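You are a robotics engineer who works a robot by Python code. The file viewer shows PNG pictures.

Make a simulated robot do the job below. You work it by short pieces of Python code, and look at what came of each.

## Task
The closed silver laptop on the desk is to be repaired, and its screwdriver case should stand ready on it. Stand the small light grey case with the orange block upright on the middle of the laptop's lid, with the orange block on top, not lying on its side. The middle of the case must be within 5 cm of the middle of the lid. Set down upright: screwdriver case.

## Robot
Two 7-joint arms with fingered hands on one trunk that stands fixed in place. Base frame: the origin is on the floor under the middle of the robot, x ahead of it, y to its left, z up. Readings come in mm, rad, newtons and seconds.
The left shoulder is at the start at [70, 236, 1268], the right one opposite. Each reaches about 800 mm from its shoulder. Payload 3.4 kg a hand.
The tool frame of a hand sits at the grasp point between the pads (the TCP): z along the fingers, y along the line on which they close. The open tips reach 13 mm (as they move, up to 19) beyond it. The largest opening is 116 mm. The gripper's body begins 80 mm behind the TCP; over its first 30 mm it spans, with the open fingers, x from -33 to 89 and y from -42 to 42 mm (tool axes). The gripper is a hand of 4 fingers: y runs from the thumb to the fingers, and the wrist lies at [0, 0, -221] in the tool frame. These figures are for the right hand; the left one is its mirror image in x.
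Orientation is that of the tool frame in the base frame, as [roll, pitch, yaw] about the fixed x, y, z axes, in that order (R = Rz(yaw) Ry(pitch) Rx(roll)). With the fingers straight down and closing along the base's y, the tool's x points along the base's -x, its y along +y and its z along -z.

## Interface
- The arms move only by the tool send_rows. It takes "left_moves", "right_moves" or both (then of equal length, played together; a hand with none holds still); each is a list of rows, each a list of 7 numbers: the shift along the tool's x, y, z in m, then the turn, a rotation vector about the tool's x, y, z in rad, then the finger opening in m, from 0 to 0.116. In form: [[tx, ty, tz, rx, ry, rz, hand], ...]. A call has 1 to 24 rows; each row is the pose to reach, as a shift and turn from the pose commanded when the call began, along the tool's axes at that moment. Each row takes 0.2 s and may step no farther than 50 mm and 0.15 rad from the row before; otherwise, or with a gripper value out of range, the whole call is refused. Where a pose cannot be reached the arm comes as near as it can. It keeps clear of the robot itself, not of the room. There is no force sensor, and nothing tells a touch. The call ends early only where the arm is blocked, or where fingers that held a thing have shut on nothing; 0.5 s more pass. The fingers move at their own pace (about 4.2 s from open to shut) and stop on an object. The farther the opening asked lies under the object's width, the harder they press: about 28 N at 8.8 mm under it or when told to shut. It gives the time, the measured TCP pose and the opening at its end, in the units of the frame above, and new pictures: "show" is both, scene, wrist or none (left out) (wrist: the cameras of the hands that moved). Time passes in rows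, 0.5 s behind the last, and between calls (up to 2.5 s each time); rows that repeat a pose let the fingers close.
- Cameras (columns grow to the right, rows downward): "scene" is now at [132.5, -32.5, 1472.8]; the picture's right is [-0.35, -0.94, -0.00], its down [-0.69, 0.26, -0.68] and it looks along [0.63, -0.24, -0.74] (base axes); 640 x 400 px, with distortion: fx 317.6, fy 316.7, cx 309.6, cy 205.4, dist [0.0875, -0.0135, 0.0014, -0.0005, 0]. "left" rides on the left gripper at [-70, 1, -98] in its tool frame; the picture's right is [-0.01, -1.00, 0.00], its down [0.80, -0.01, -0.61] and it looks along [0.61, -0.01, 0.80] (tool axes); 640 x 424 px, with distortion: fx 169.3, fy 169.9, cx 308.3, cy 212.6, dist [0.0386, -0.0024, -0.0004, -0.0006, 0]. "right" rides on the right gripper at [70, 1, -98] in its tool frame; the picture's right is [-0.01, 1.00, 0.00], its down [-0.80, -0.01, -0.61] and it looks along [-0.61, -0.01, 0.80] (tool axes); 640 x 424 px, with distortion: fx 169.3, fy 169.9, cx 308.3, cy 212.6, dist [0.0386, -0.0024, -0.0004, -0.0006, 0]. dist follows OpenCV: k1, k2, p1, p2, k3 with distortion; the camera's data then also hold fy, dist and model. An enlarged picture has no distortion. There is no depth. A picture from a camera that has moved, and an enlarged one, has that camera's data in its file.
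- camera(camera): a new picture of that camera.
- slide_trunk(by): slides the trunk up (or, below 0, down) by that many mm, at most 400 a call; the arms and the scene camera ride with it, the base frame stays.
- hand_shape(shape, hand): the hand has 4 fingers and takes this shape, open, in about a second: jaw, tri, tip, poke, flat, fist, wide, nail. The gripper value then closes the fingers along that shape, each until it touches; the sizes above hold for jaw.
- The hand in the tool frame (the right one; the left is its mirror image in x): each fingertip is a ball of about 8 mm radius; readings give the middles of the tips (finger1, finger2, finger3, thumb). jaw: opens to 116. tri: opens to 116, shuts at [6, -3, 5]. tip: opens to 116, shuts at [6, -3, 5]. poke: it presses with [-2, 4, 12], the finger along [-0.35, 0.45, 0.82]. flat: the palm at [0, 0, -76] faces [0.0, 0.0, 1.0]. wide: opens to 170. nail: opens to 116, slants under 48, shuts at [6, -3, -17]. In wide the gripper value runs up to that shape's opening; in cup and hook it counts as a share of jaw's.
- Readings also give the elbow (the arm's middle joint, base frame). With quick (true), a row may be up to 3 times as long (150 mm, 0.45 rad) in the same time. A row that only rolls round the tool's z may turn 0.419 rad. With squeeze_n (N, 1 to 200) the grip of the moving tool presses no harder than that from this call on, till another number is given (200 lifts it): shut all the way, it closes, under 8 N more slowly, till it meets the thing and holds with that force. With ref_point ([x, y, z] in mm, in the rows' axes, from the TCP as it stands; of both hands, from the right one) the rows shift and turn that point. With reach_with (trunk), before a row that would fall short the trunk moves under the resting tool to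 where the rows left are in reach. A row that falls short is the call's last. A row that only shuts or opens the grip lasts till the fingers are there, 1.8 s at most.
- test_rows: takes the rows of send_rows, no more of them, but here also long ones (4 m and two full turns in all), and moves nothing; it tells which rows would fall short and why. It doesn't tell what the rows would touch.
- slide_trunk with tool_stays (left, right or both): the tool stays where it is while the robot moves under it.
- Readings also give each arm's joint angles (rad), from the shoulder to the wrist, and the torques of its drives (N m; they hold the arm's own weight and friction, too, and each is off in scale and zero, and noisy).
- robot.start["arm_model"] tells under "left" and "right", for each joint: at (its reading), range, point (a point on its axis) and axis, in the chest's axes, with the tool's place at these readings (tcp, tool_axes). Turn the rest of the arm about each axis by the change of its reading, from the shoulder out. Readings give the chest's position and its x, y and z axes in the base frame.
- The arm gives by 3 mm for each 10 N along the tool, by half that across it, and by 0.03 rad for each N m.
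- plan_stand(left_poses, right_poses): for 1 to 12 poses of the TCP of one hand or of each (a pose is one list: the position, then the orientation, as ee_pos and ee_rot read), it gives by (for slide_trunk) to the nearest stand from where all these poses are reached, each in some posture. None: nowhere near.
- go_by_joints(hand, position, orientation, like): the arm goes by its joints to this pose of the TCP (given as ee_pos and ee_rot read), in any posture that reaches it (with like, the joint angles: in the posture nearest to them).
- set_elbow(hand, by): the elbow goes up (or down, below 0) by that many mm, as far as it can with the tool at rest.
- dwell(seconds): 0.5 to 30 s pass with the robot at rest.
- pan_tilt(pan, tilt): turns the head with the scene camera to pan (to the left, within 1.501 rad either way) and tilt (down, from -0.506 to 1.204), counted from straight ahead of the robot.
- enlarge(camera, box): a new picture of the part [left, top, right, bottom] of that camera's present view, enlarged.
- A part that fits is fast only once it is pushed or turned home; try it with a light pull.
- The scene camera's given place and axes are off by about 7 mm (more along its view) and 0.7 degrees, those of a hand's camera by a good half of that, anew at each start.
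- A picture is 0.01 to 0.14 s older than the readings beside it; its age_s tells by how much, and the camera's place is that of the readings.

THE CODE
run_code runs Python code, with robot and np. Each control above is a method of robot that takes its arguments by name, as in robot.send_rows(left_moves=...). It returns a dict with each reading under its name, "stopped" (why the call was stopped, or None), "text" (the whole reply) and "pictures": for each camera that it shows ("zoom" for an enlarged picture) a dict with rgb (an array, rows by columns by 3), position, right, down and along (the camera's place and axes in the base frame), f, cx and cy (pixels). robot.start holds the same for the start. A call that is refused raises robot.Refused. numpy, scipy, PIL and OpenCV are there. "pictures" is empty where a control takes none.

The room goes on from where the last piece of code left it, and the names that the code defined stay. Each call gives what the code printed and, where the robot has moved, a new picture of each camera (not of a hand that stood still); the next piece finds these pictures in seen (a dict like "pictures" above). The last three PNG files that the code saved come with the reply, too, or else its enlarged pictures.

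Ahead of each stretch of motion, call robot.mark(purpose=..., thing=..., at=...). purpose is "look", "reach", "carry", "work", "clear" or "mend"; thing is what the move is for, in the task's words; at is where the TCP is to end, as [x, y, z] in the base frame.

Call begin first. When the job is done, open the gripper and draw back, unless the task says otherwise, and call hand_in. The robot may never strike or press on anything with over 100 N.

Request:
begin()

```text
The code runs in /workdir/runs/start0.
time: 0.0
left_ee_pos: [406.8, -67.6, 1213.9]
left_ee_rot: [3.141, 0.0, -3.141]
left_gripper_width: 115.6
left_shape: jaw
left_fingertips: [[-18.4, 66.3, 4.7], [19.1, 66.5, 4.6], [19.1, -66.5, 5.7], [-18.4, -65.6, 4.6]]
left_joint angles: [1.937, 0.054, -1.45, 1.393, -1.23, 1.763, -0.176]
left_joint torques: [9.0, 1.89, 3.22, -3.16, -0.21, -0.11, -0.05]
left_elbow: [325.0, 222.6, 1368.4]
right_ee_pos: [300.9, -344.2, 1195.9]
right_ee_rot: [3.139, 0.0, -3.141]
right_gripper_width: 115.7
right_shape: jaw
right_fingertips: [[18.7, 66.0, 4.8], [-19.1, 66.1, 5.0], [-18.0, -65.8, 4.7], [20.1, -66.3, 4.6]]
right_joint angles: [0.684, 1.792, -0.185, 2.279, 2.047, -1.829, -0.894]
right_joint torques: [3.38, 6.06, 4.46, -1.81, 0.01, -0.04, -0.04]
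right_elbow: [58.7, -503.4, 1327.6]
trunk travel left (down, up): [-775.0, 165.0]
chest position: [2.1, -1.2, 1268.1]
chest axes: [[1.0, -0.0002, -0.0021], [0.0002, 1.0, 0.0016], [0.0021, -0.0016, 1.0]]
head pan, tilt: [-0.361, 0.826]
at 0 s; pictures: scene, right, left
```

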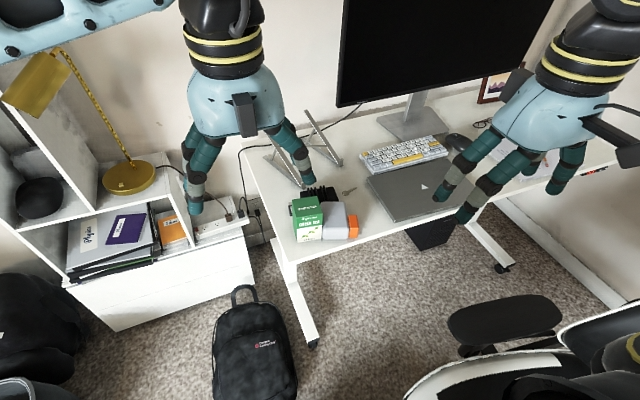

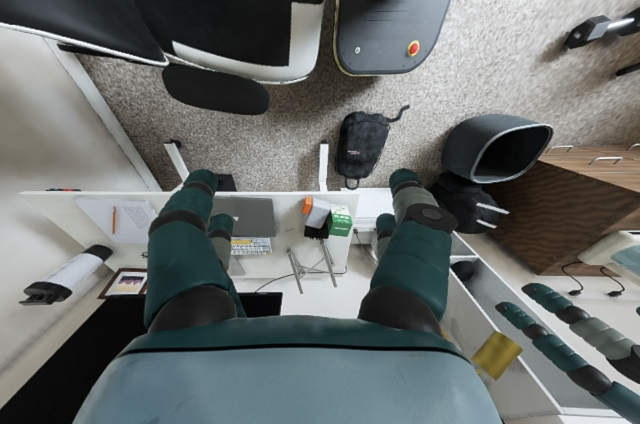

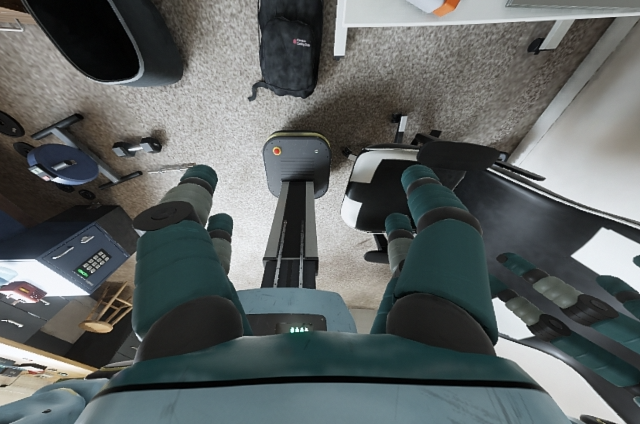

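```python
from PIL import Image
import json
s=robot.start
print({k:(v if k not in('pictures',) else None) for k,v in s.items()})
for c,p in s['pictures'].items():
    print(c,{k:v for k,v in p.items() if k!='rgb'})
z1=robot.enlarge(camera='scene',box=[275,170,385,260])
z2=robot.enlarge(camera='scene',box=[340,120,500,240])
z3=robot.enlarge(camera='right',box=[280,180,370,250])
for i,z in enumerate([z1,z2,z3]):
    p=z['pictures']['zoom']; print({k:v for k,v in p.items() if k!='rgb'},p['rgb'].shape)
```

```text
{'stopped': None, 'text': 'time: 0.0\nleft_ee_pos: [406.8, -67.6, 1213.9]\nleft_ee_rot: [3.141, 0.0, -3.141]\nleft_gripper_width: 115.6\nleft_shape: jaw\nleft_fingertips: [[-18.4, 66.3, 4.7], [19.1, 66.5, 4.6], [19.1, -66.5, 5.7], [-18.4, -65.6, 4.6]]\nleft_joint angles: [1.937, 0.054, -1.45, 1.393, -1.23, 1.763, -0.176]\nleft_joint torques: [9.0, 1.89, 3.22, -3.16, -0.21, -0.11, -0.05]\nleft_elbow: [325.0, 222.6, 1368.4]\nright_ee_pos: [300.9, -344.2, 1195.9]\nright_ee_rot: [3.139, 0.0, -3.141]\nright_gripper_width: 115.7\nright_shape: jaw\nright_fingertips: [[18.7, 66.0, 4.8], [-19.1, 66.1, 5.0], [-18.0, -65.8, 4.7], [20.1, -66.3, 4.6]]\nright_joint angles: [0.684, 1.792, -0.185, 2.279, 2.047, -1.829, -0.894]\nright_joint torques: [3.38, 6.06, 4.46, -1.81, 0.01, -0.04, -0.04]\nright_elbow: [58.7, -503.4, 1327.6]\ntrunk travel left (down, up): [-775.0, 165.0]\nchest position: [2.1, -1.2, 1268.1]\nchest axes: [[1.0, -0.0002, -0.0021], [0.0002, 1.0, 0.0016], [0.0021, -0.0016, 1.0]]\nhead pan, tilt: [-0.361, 0.826]', 'time': 0.0, 'left_ee_pos': [406.8, -67.6, 1213.9], 'left_ee_rot': [3.141, 0.0, -3.141], 'left_gripper_width': 115.6, 'left_shape': 'jaw', 'left_fingertips': [[-18.4, 66.3, 4.7], [19.1, 66.5, 4.6], [19.1, -66.5, 5.7], [-18.4, -65.6, 4.6]], 'left_joint angles':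 [1.937, 0.054, -1.45, 1.393, -1.23, 1.763, -0.176], 'left_joint torques': [9.0, 1.89, 3.22, -3.16, -0.21, -0.11, -0.05], 'left_elbow': [325.0, 222.6, 1368.4], 'right_ee_pos': [300.9, -344.2, 1195.9], 'right_ee_rot': [3.139, 0.0, -3.141], 'right_gripper_width': 115.7, 'right_shape': 'jaw', 'right_fingertips': [[18.7, 66.0, 4.8], [-19.1, 66.1, 5.0], [-18.0, -65.8, 4.7], [20.1, -66.3, 4.6]], 'right_joint angles': [0.684, 1.792, -0.185, 2.279, 2.047, -1.829, -0.894], 'right_joint torques': [3.38, 6.06, 4.46, -1.81, 0.01, -0.04, -0.04], 'right_elbow': [58.7, -503.4, 1327.6], 'trunk travel left (down, up)': [-775.0, 165.0], 'chest position': [2.1, -1.2, 1268.1], 'chest axes': [[1.0, -0.0002, -0.0021], [0.0002, 1.0, 0.0016], [0.0021, -0.0016, 1.0]], 'head pan, tilt': [-0.361, 0.826], 'pictures': None, 'arm_model': {'left': {'at': [1.93697, 0.05428, -1.45124, 1.39347, -1.22993, 1.76296, -0.17645], 'range': [[-1.15192, 2.96706], [-0.40143, 2.56563], [-2.56563, 2.56563], [0.03491, 2.51327], [-2.86234, 2.86234], [-2.00713, 2.00713], [-3.00197, 3.00197]], 'point': [[67.4, 171.2, 0.0], [67.4, 238.1, -0.2], [143.8, 242.7, 29.3], [322.4, 224.7, 101.9], [365.3, 137.5, 130.2], [400.7, -61.9, 170.2], [400.9, -62.0, 115.2]], 'axis': [[0.0, -1.0, 0.0016], [-0.36, 0.0015, 0.9329], [-0.9316, -0.0549, -0.3594], [0.3635, -0.1206, -0.9237], [-0.1716, 0.9659, -0.1937], [0.9845, 0.1754, 0.0026], [-0.0031, 0.0022, 1.0]], 'slides': [False, False, False, False, False, False, False], 'tcp': [401.4, -62.4, -51.2], 'tool_axes': [[-1.0, 0.0002, -0.0031], [0.0002, 1.0, -0.0022], [0.0031, -0.0022, -1.0]]}, 'right': {'at': [0.68504, 1.79263, -0.18431, 2.27975, 2.0471, -1.82876, -0.89448], 'range': [[-1.15192, 2.96706], [-0.40143, 2.56563], [-2.56563, 2.56563], [0.03491, 2.51327], [-2.86234, 2.86234], [-2.00713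, 2.00713], [-3.00197, 3.00197]], 'point': [[67.4, -167.1, 0.5], [67.4, -234.0, 0.6], [55.9, -314.0, 14.7], [54.3, -501.9, 61.5], [140.7, -465.1, 99.2], [296.3, -340.3, 152.2], [296.5, -340.4, 97.2]], 'axis': [[0.0, -1.0, 0.0016], [-0.7731, -0.001, -0.6343], [-0.1396, -0.9752, 0.1717], [-0.4665, 0.2177, 0.8573], [0.7539, 0.6048, 0.2566], [0.6251, -0.7806, 0.0035], [0.0034, -0.0017, -1.0]], 'slides': [False, False, False, False, False, False, False], 'tcp': [297.1, -340.7, -69.3], 'tool_axes': [[-1.0, 0.0011, -0.0034], [0.0011, 1.0, -0.0017], [0.0034, -0.0017, -1.0]]}}}
scene {'position': array([ 132.5,  -32.5, 1472.8]), 'right': array([-3.540e-01, -9.352e-01, -8.000e-04]), 'down': array([-0.6887,  0.2613, -0.6763]), 'along': array([ 0.6327, -0.2389, -0.7366]), 'f': 317.6, 'cx': 309.6, 'cy': 205.4, 'fy': 316.7, 'dist': array([ 0.0875, -0.0135,  0.0014, -0.0005,  0.    ]), 'model': 'radial', 'age_s': 0.036}
right {'position': array([ 231.4, -343.4, 1293.2]), 'right': array([0.0105, 0.9999, 0.0013]), 'down': array([ 0.7958, -0.009 ,  0.6056]), 'along': array([ 0.6056, -0.0053, -0.7958]), 'f': 169.3, 'cx': 308.3, 'cy': 212.6, 'fy': 169.9, 'dist': array([ 0.0386, -0.0024, -0.0004, -0.0006,  0.    ]), 'model': 'radial', 'age_s': 0.051}
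left {'position': array([ 476.8,  -65.7, 1312.7]), 'right': array([ 9.1e-03, -1.0e+00, -2.0e-04]), 'down': array([-0.794 , -0.0073,  0.6079]), 'along': array([-0.6079, -0.0054, -0.7941]), 'f': 169.3, 'cx': 308.3, 'cy': 212.6, 'fy': 169.9, 'dist': array([ 0.0386, -0.0024, -0.0004, -0.0006,  0.    ]), 'model': 'radial', 'age_s': 0.033}
{'position': array([ 132.5,  -32.5, 1472.8]), 'right': array([-3.540e-01, -9.352e-01, -8.000e-04]), 'down': array([-0.6887,  0.2613, -0.6763]), 'along': array([ 0.6327, -0.2389, -0.7366]), 'f': 1400.7, 'cx': 230.5, 'cy': 156.2, 'age_s': 0.036} (397, 640, 3)
{'position': array([ 132.5,  -32.5, 1472.8]), 'right': array([-3.540e-01, -9.352e-01, -8.000e-04]), 'down': array([-0.6887,  0.2613, -0.6763]), 'along': array([ 0.6327, -0.2389, -0.7366]), 'f': 1052.5, 'cx': -37.2, 'cy': 282.0, 'age_s': 0.036} (397, 640, 3)
{'position': array([ 231.4, -343.4, 1293.2]), 'right': array([0.0105, 0.9999, 0.0013]), 'down': array([ 0.7958, -0.009 ,  0.6056]), 'along': array([ 0.6056, -0.0053, -0.7958]), 'f': 1027.4, 'cx': 219.2, 'cy': 196.6, 'age_s': 0.051} (422, 640, 3)
at 0 s; pictures: 002_zoom.png, 003_zoom.png, 004_zoom.png
```

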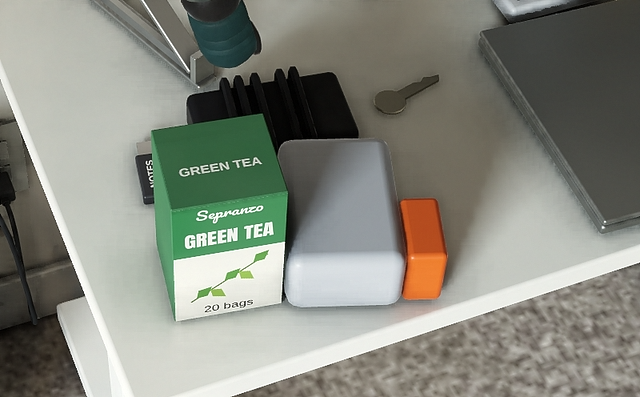

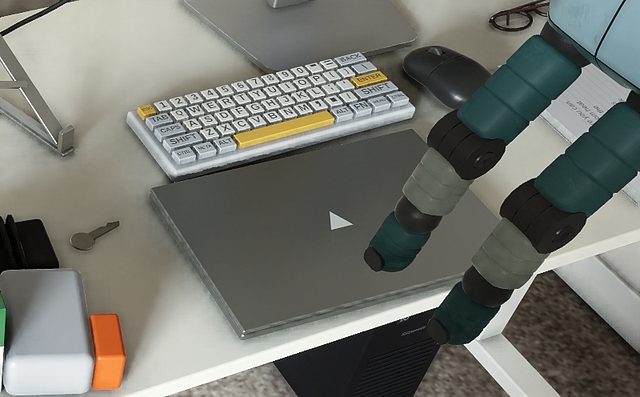

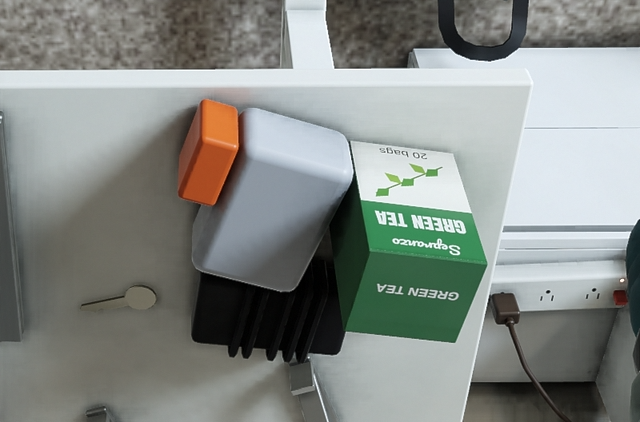

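```python
import cv2
from scipy.spatial.transform import Rotation as Rot
def zoom(cam,box,name=None,scale=2):
    p=robot.enlarge(camera=cam,box=box)['pictures']['zoom']
    if name:
        im=Image.fromarray(p['rgb']); im=im.resize((im.width*scale,im.height*scale),Image.BICUBIC); im.save(name)
    return p
def ray(p,u,v):
    f=p['f']; fy=p.get('fy',f)
    if 'dist' in p:
        K=np.array([[f,0,p['cx']],[0,fy,p['cy']],[0,0,1.]])
        x,y=cv2.undistortPoints(np.array([[[u,v]]],float),K,np.array(p['dist']))[0,0]
    else:
        x=(u-p['cx'])/f; y=(v-p['cy'])/fy
    d=np.array(p['along'])+x*np.array(p['right'])+y*np.array(p['down'])
    return np.array(p['position'],float),d/np.linalg.norm(d)
def onz(p,u,v,z):
    o,d=ray(p,u,v); return o+d*(z-o[2])/d[2]
def tri(*obs):
    A=np.zeros((3,3));b=np.zeros(3);rs=[ray(*o) for o in obs]
    for o,d in rs:
        M=np.eye(3)-np.outer(d,d);A+=M;b+=M@o
    X=np.linalg.solve(A,b)
    return X,[round(float(np.linalg.norm(np.cross(X-o,d))),1) for o,d in rs]
def proj(p,X):
    X=np.atleast_2d(np.array(X,float))-np.array(p['position'])
    z=X@p['along'];x=X@p['right']/z;y=X@p['down']/z
    if 'dist' in p:
        k1,k2,p1,p2,k3=p['dist'];r2=x*x+y*y;s=1+k1*r2+k2*r2**2
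        x,y=x*s+2*p1*x*y+p2*(r2+2*x*x),y*s+p1*(r2+2*y*y)+2*p2*x*y
    return np.stack([p['f']*x+p['cx'],p.get('fy',p['f'])*y+p['cy']],1)
S1=zoom('scene',[280,182,375,248],'S1.png')
R1=zoom('right',[292,190,362,245],'R1.png')
L1=zoom('left',[395,0,475,45],'L1.png')
for p in (S1,R1,L1): print(p['f'],p['cx'],p['cy'],p['rgb'].shape)
```

```text
1906.5 213.0 140.8 (397, 640, 3)
1306.2 176.5 173.3 (422, 640, 3)
1437.4 -697.6 1725.7 (422, 640, 3)
at 0 s; pictures: S1.png, R1.png, L1.png
```

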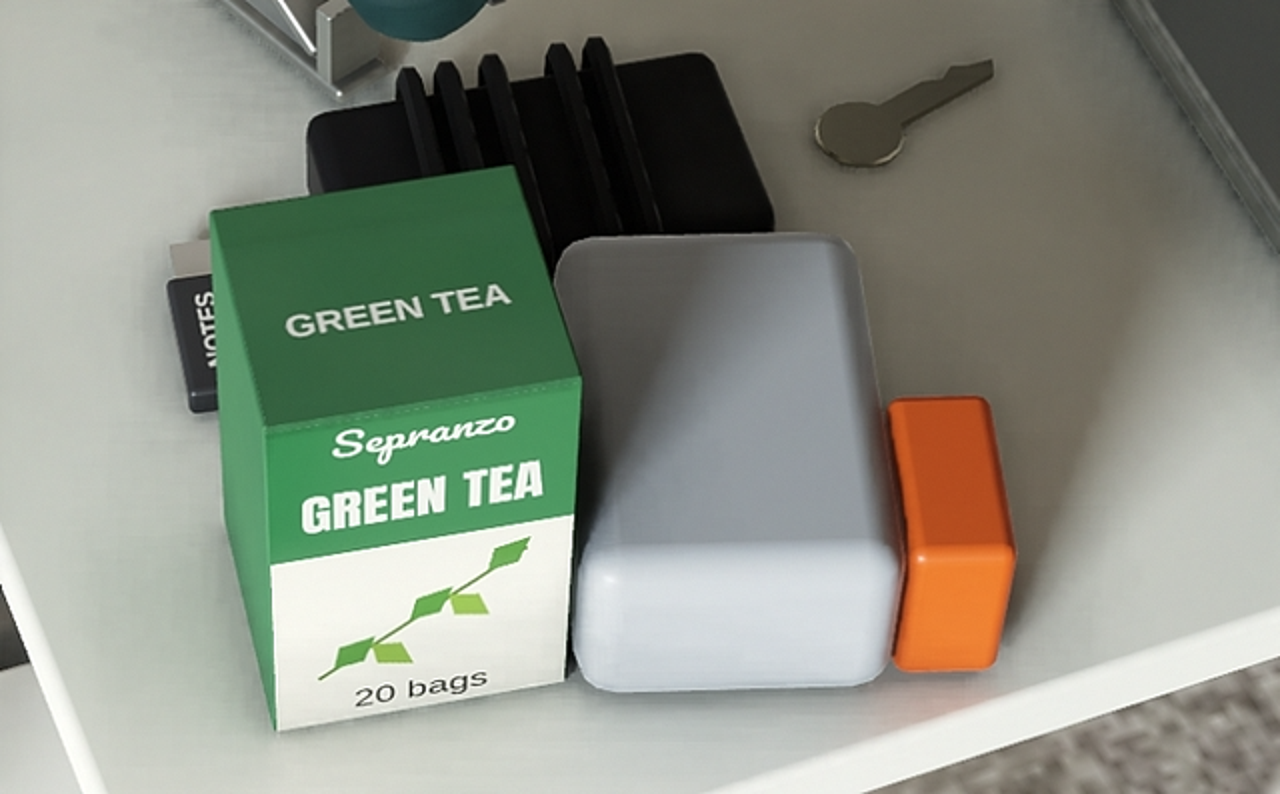

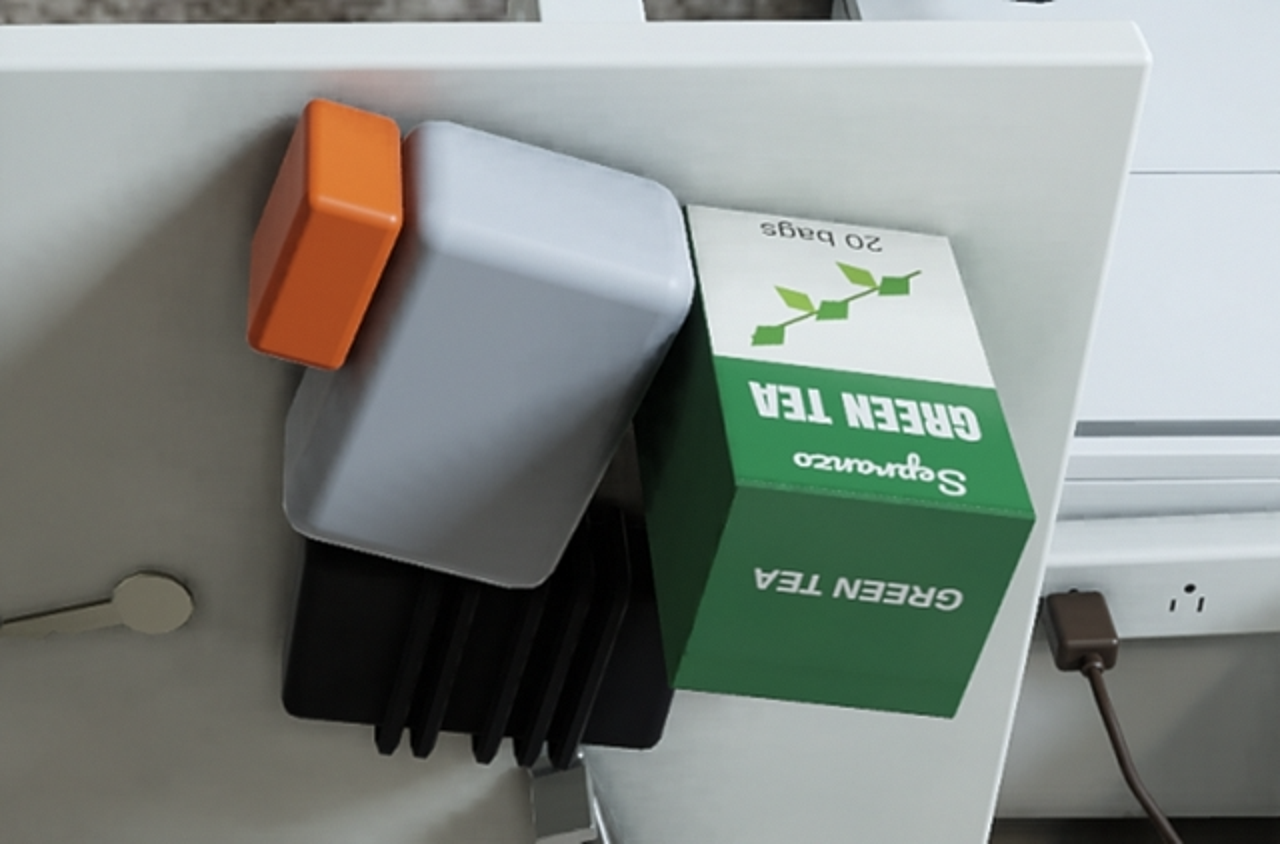

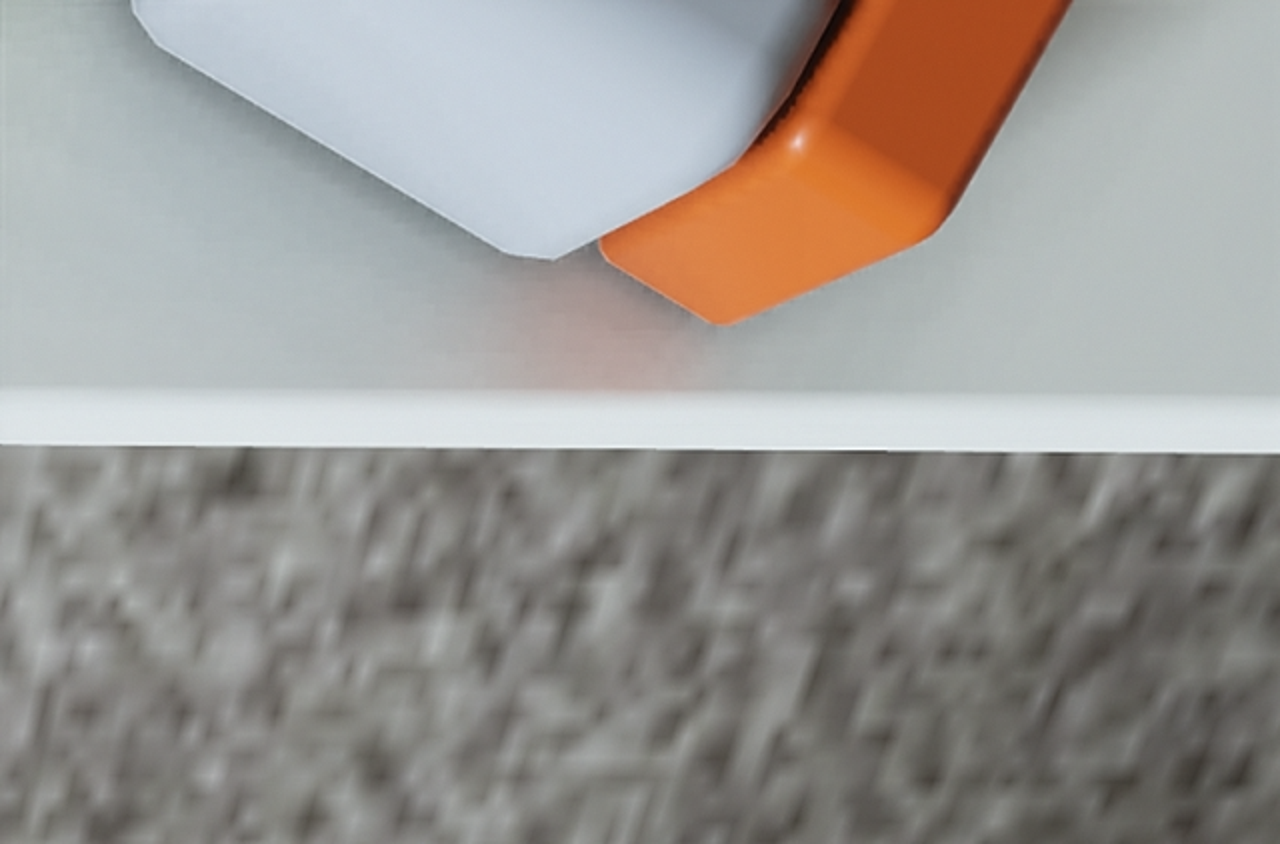

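```python
np.set_printoptions(precision=1,suppress=True)
def h(u,v): return (u+.5)/2-.5,(v+.5)/2-.5
pts={
'tea top FL':((266,428),(1034,518)),
'tea top FR':((581,376),(737,486)),
'tea top BR':((514,166),(674,688)),
'tea top BL':((210,212),(953,717)),
'tea bot FL':((277,730),(948,237)),
'tea bot FR':((565,680),(687,206)),
'key head':((859,133),(152,603)),
'orange top front right':((1008,553),(315,205)),
'orange top front left':((912,555),(395,220)),
'orange top back right':((987,400),(255,345)),
'orange top back left':((893,402),(338,365)),
'grey top FR':((885,550),(432,250)),
'grey top FL':((595,552),(675,305)),
'grey top BR':((840,240),(305,530)),
'grey top BL':((570,245),(540,582)),
'black BR':((708,57),(290,712)),
'black BL':((313,118),(655,744)),
'fin1':((596,38),(386,753)),
'fin5':((408,68),(562,768)),
}
for k,(a,b) in pts.items():
    print(k,*tri((S1,*h(*a)),(R1,*h(*b))))
S2=zoom('scene',[355,140,490,230],'S2.png')
R2=zoom('right',[195,180,300,260],'R2.png')
S3=zoom('scene',[225,90,425,275],'S3.png')
```

```text
tea top FL [ 640.4 -188.7  837.1] [7.9, 7.9]
tea top FR [ 630.7 -258.6  836.1] [7.9, 7.9]
tea top BR [ 698.1 -269.   833.8] [7.9, 7.9]
tea top BL [ 709.2 -198.3  833.7] [7.9, 7.9]
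tea bot FL [ 639.2 -188.3  726. ] [9.0, 9.0]
tea bot FR [ 629.2 -258.4  725.1] [9.1, 9.1]
key head [ 788.2 -411.5  706.5] [9.6, 9.6]
orange top front right [ 597.6 -355.9  768.6] [8.6, 8.6]
orange top front left [ 606.6 -336.3  764.3] [9.7, 9.7]
orange top back right [ 642.1 -372.4  767.3] [9.1, 9.1]
orange top back left [ 650.3 -351.4  765.8] [9.4, 9.4]
grey top FR [ 606.7 -327.5  773.3] [7.4, 7.4]
grey top FL [ 631.6 -265.8  767.2] [9.8, 9.8]
grey top BR [ 704.4 -361.4  766.8] [8.4, 8.4]
grey top BL [ 726.6 -297.2  765.6] [9.4, 9.4]
black BR [ 801.8 -368.9  739.3] [8.9, 8.9]
black BL [ 813.6 -258.5  743.1] [9.4, 9.4]
fin1 [ 813.2 -340.1  745.9] [9.0, 9.0]
fin5 [ 817.3 -287.   749. ] [9.2, 9.2]
at 0 s; pictures: S2.png, R2.png, S3.png
```

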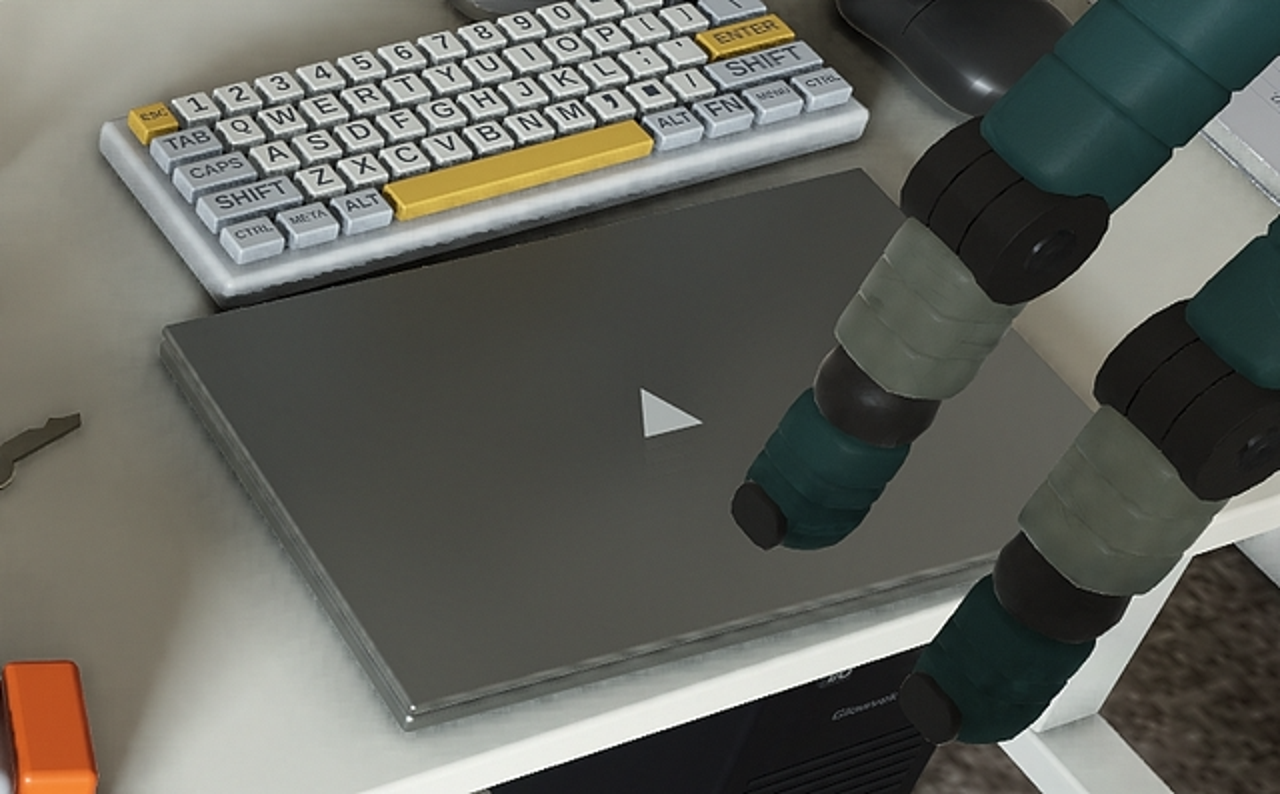

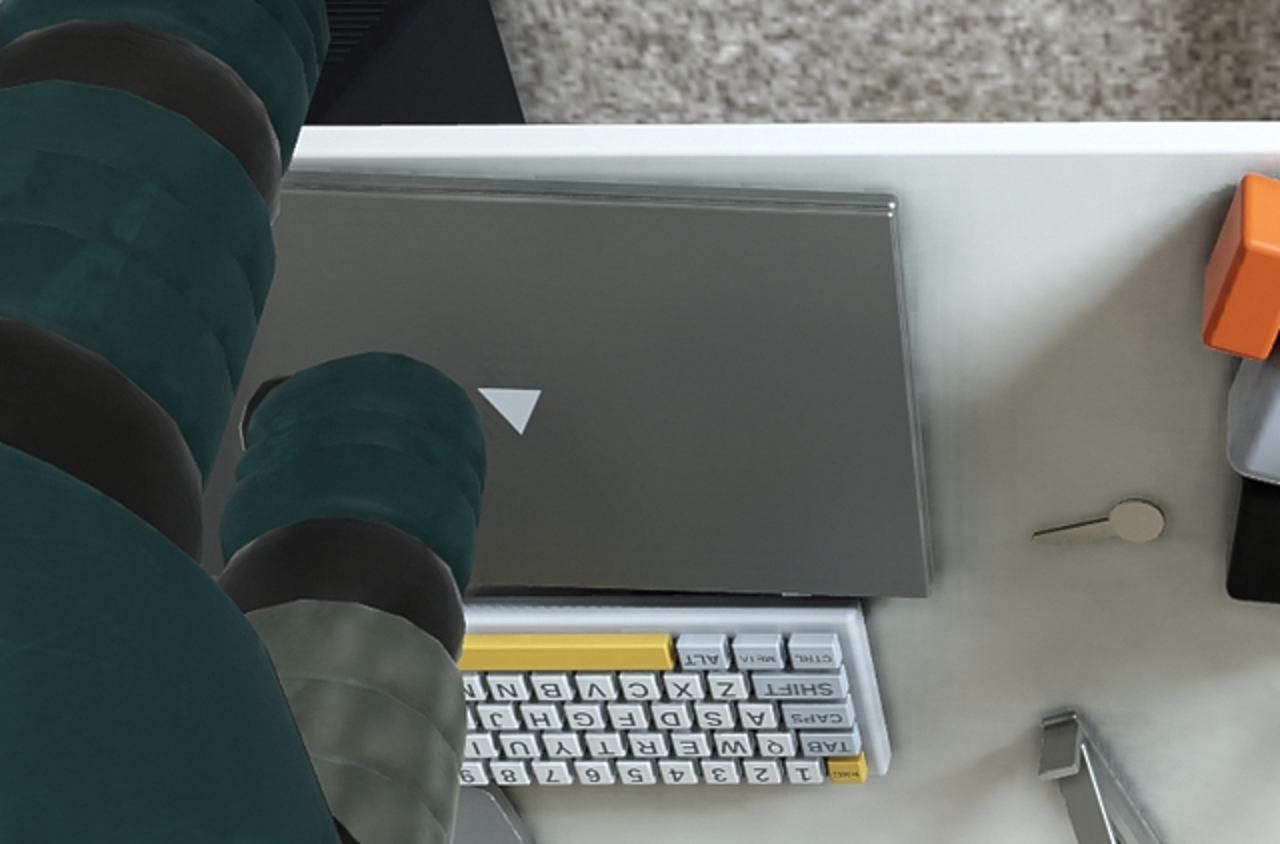

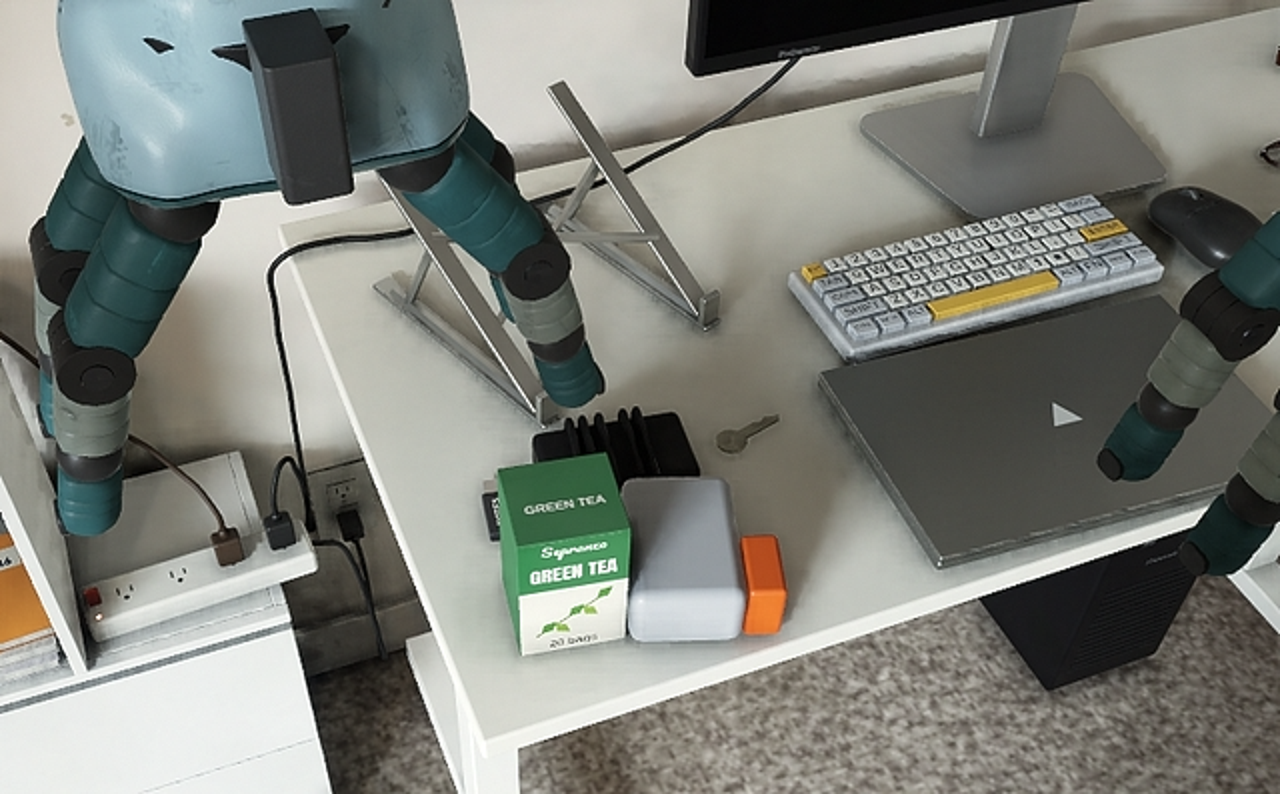

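```python
S4=zoom('scene',[160,100,340,225],'S4.png')
S5=zoom('scene',[420,110,610,235],'S5.png')
R3=zoom('right',[480,270,640,424],'R3.png')
def pose(r,side):
    return np.array(r[side+'_ee_pos'],float),Rot.from_euler('xyz',r[side+'_ee_rot']).as_matrix()
from PIL import ImageDraw
def draw(p,name,Xs,scale=2,lines=None,rad=None):
    im=Image.fromarray(p['rgb']); im=im.resize((im.width*scale,im.height*scale),Image.BICUBIC)
    d=ImageDraw.Draw(im)
    for X in Xs:
        u,v=(proj(p,X)[0]+.5)*scale-.5
        r=3 if rad is None else rad*scale*p['f']/((np.array(X)-p['position'])@p['along'])
        r=abs(r)
        d.ellipse([u-r,v-r,u+r,v+r],outline=(255,0,0))
    for L in (lines or []):
        q=(proj(p,L)+.5)*scale-.5
        d.line([tuple(x) for x in q],fill=(255,255,0))
    im.save(name)
tips=[];lines=[]
for side in('left','right'):
    P,R=pose(s,side)
    for t in s[side+'_fingertips']:
        tips.append(P+R@np.array(t)); lines.append([P+R@np.array(t),P+R@(np.array(t)+[0,0,-50])])
draw(S4,'S4.png',tips,lines=lines,rad=8);draw(S5,'S5.png',tips,lines=lines,rad=8);draw(R3,'R3.png',tips[:4],lines=lines[:4],rad=8)
```

```text
at 0 s; pictures: S4.png, S5.png, R3.png
```

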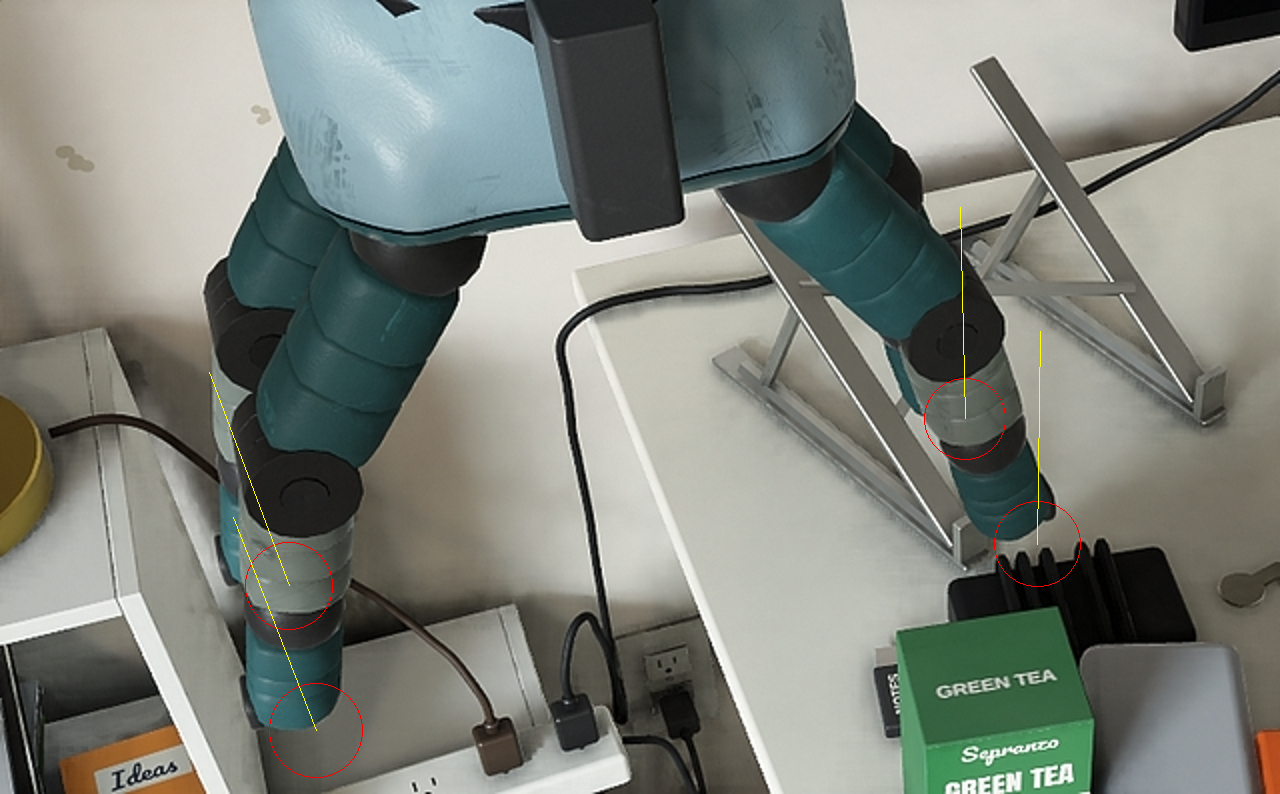

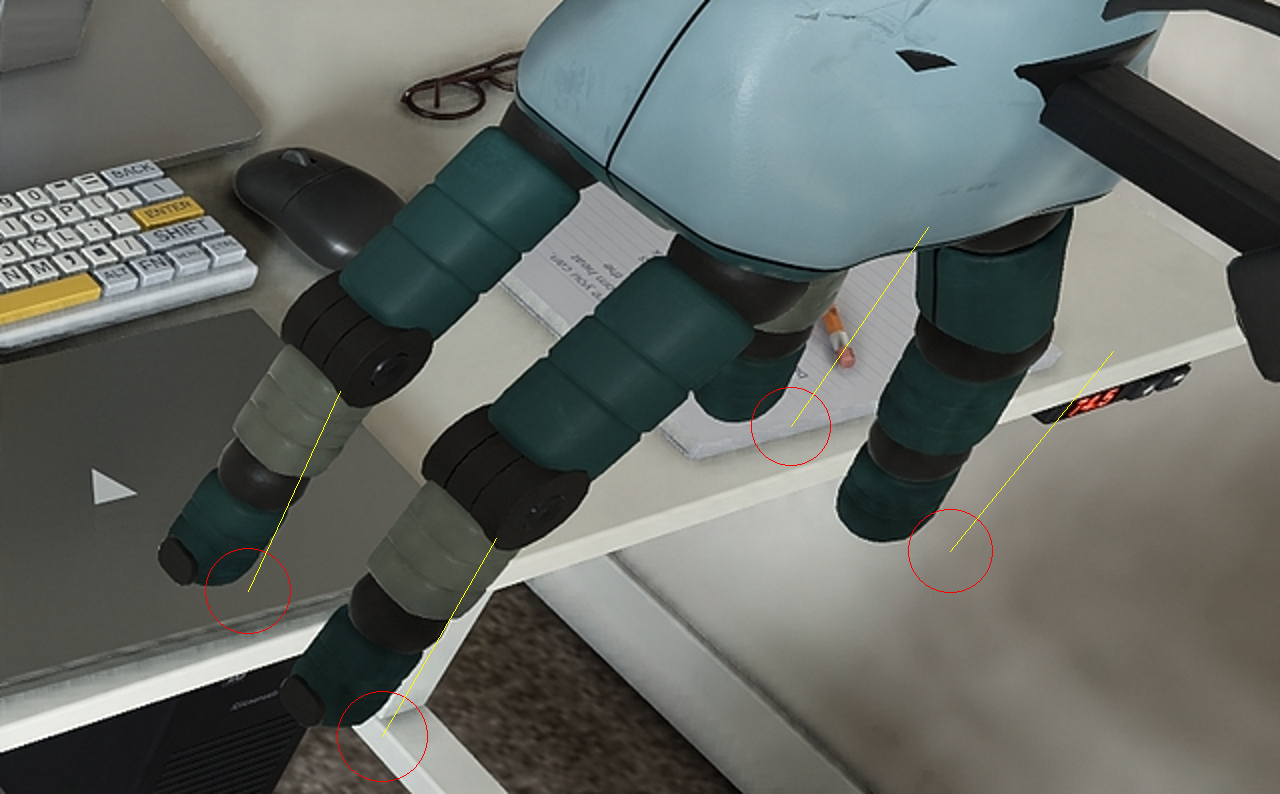

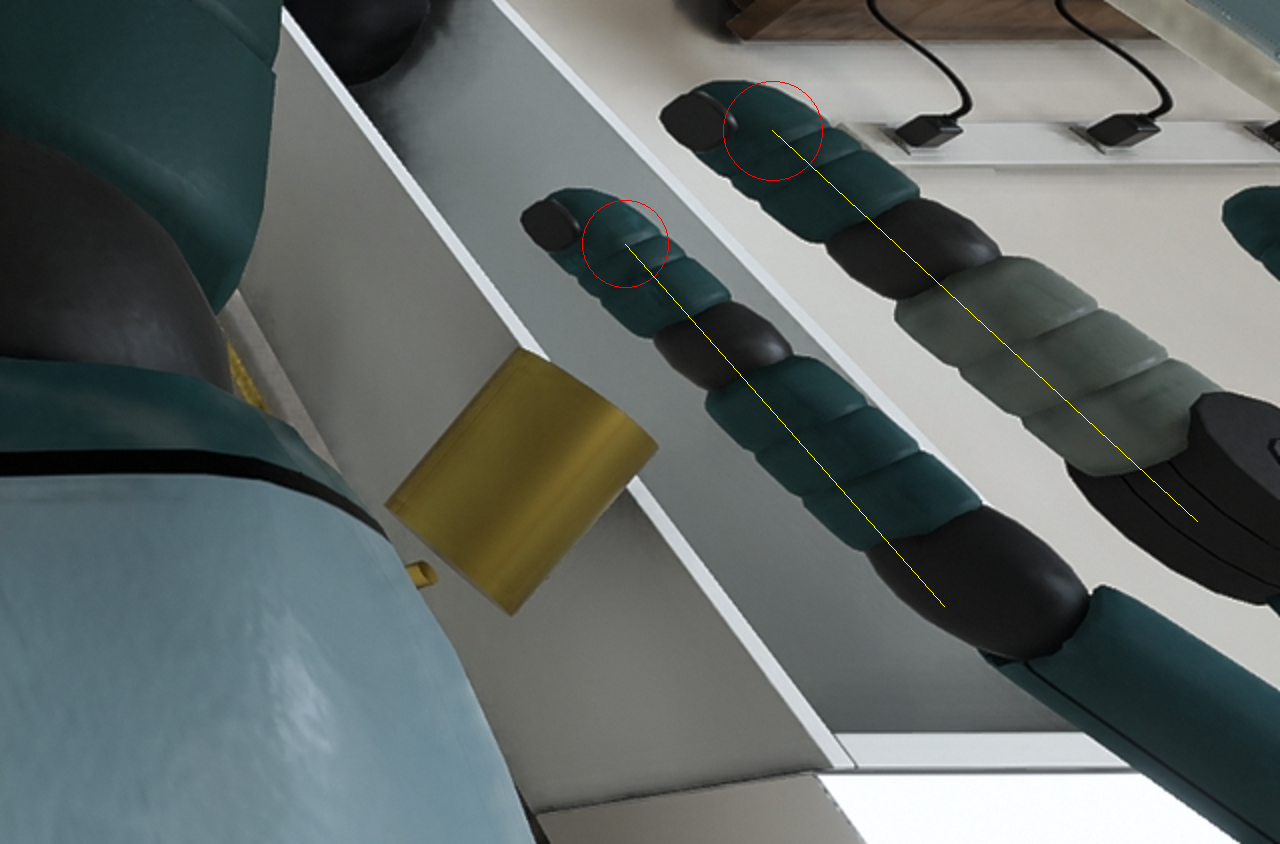

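```python
R4=zoom('right',[140,150,290,270],'R4.png')
R5=zoom('right',[340,150,490,270],'R5.png')
L2=zoom('left',[480,230,640,350],'L2.png')
draw(R4,'R4.png',tips[4:],lines=lines[4:],rad=8);draw(R5,'R5.png',tips[4:],lines=lines[4:],rad=8);draw(L2,'L2.png',tips[4:],lines=lines[4:],rad=8)
```

```text
at 0 s; pictures: R4.png, R5.png, L2.png
```

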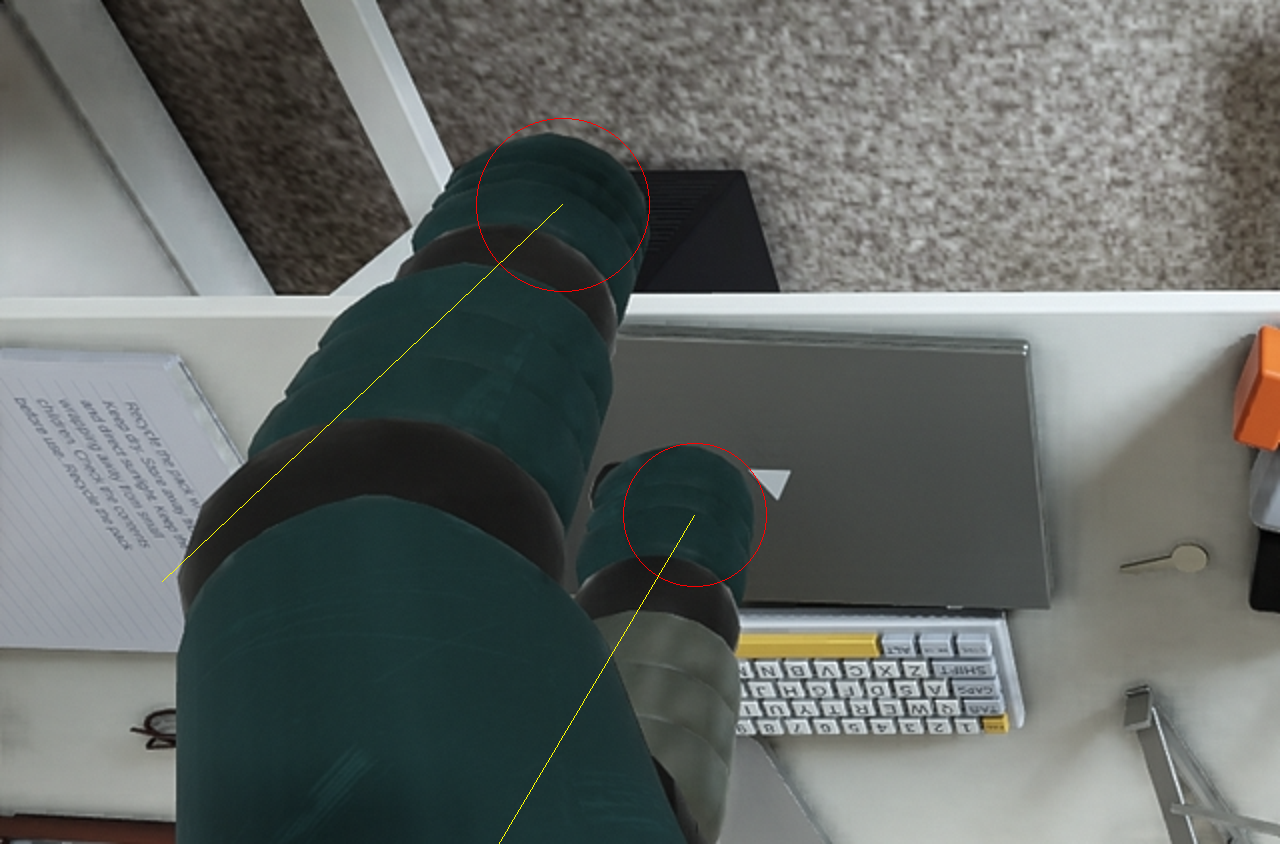

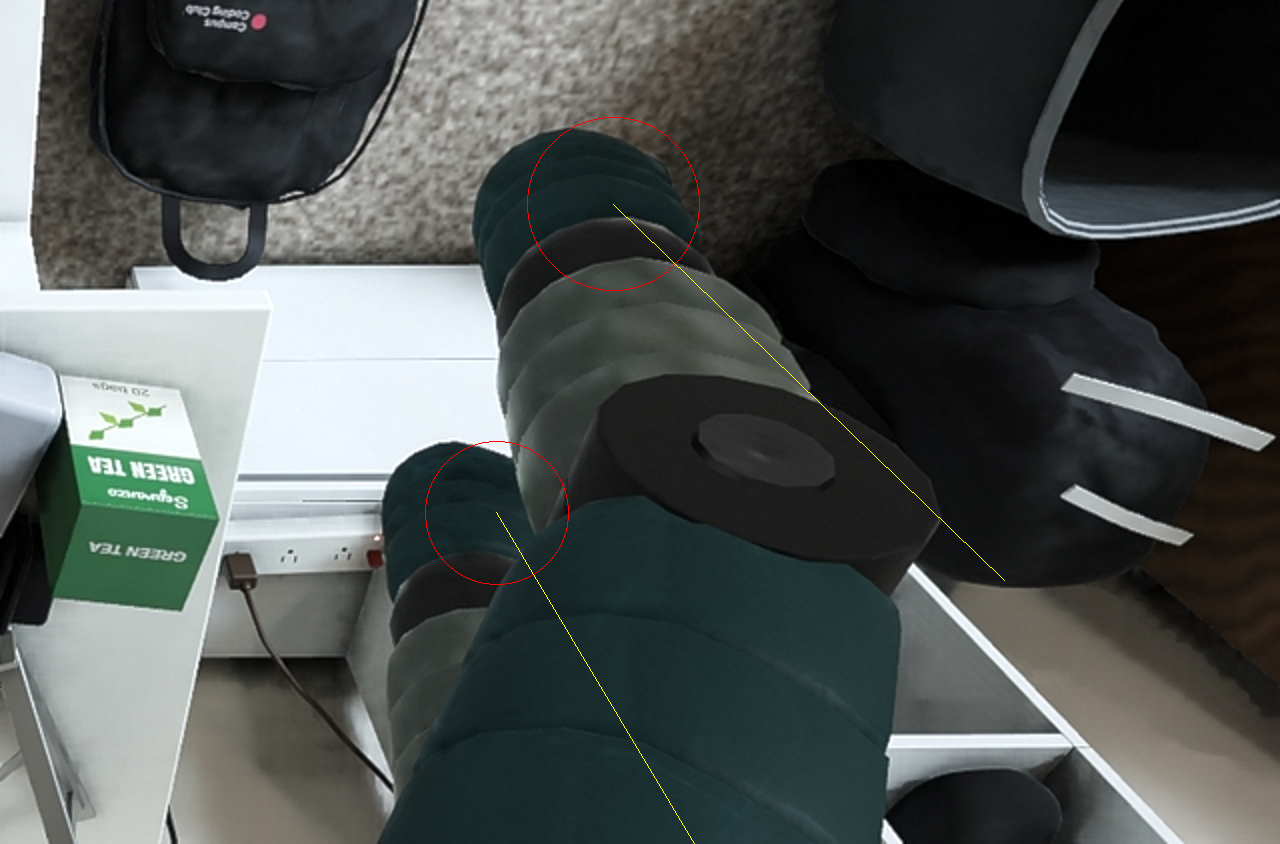

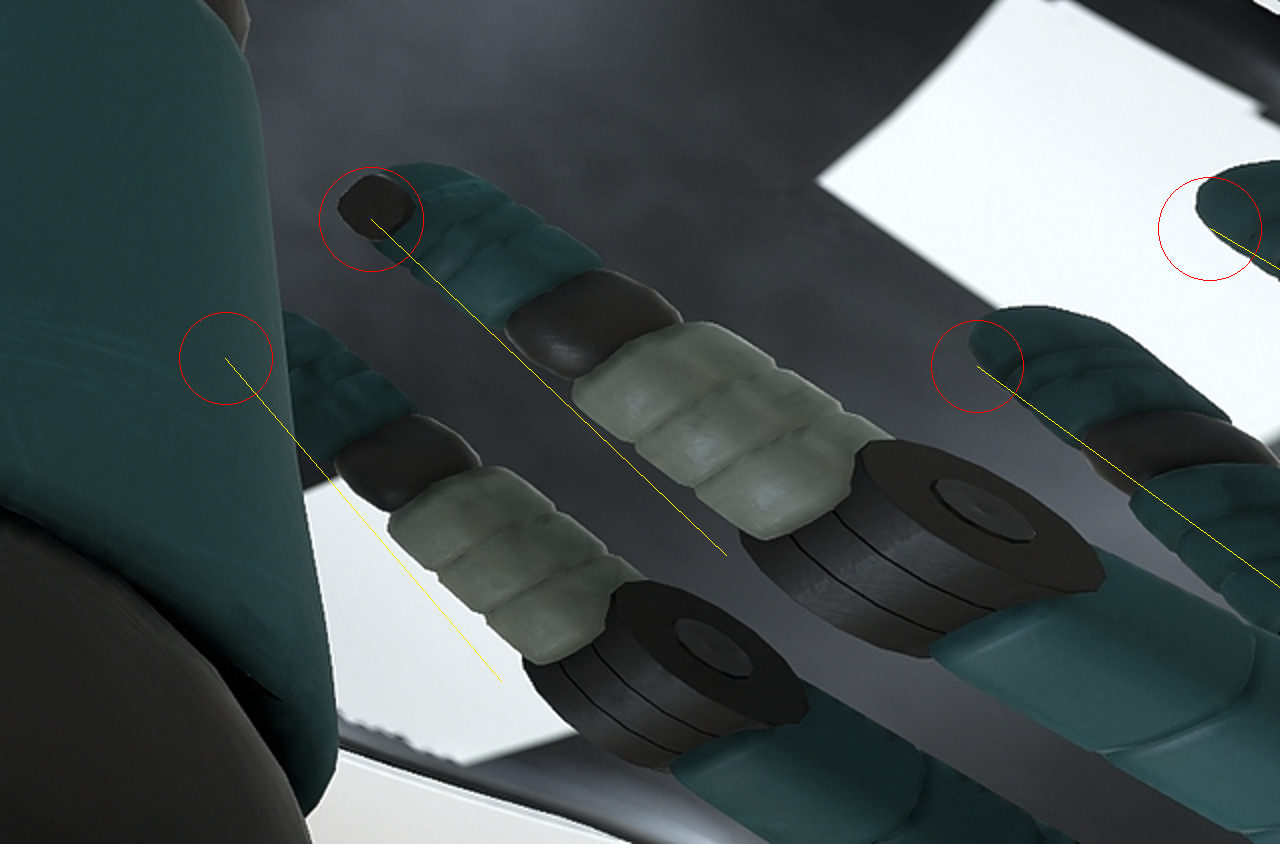

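```python
S6=zoom('scene',[215,250,375,360],'S6.png')
L3=zoom('left',[270,0,370,66],'L3.png')
L4=zoom('left',[490,0,590,66],'L4.png')
```

```text
at 0 s; pictures: S6.png, L3.png, L4.png
```

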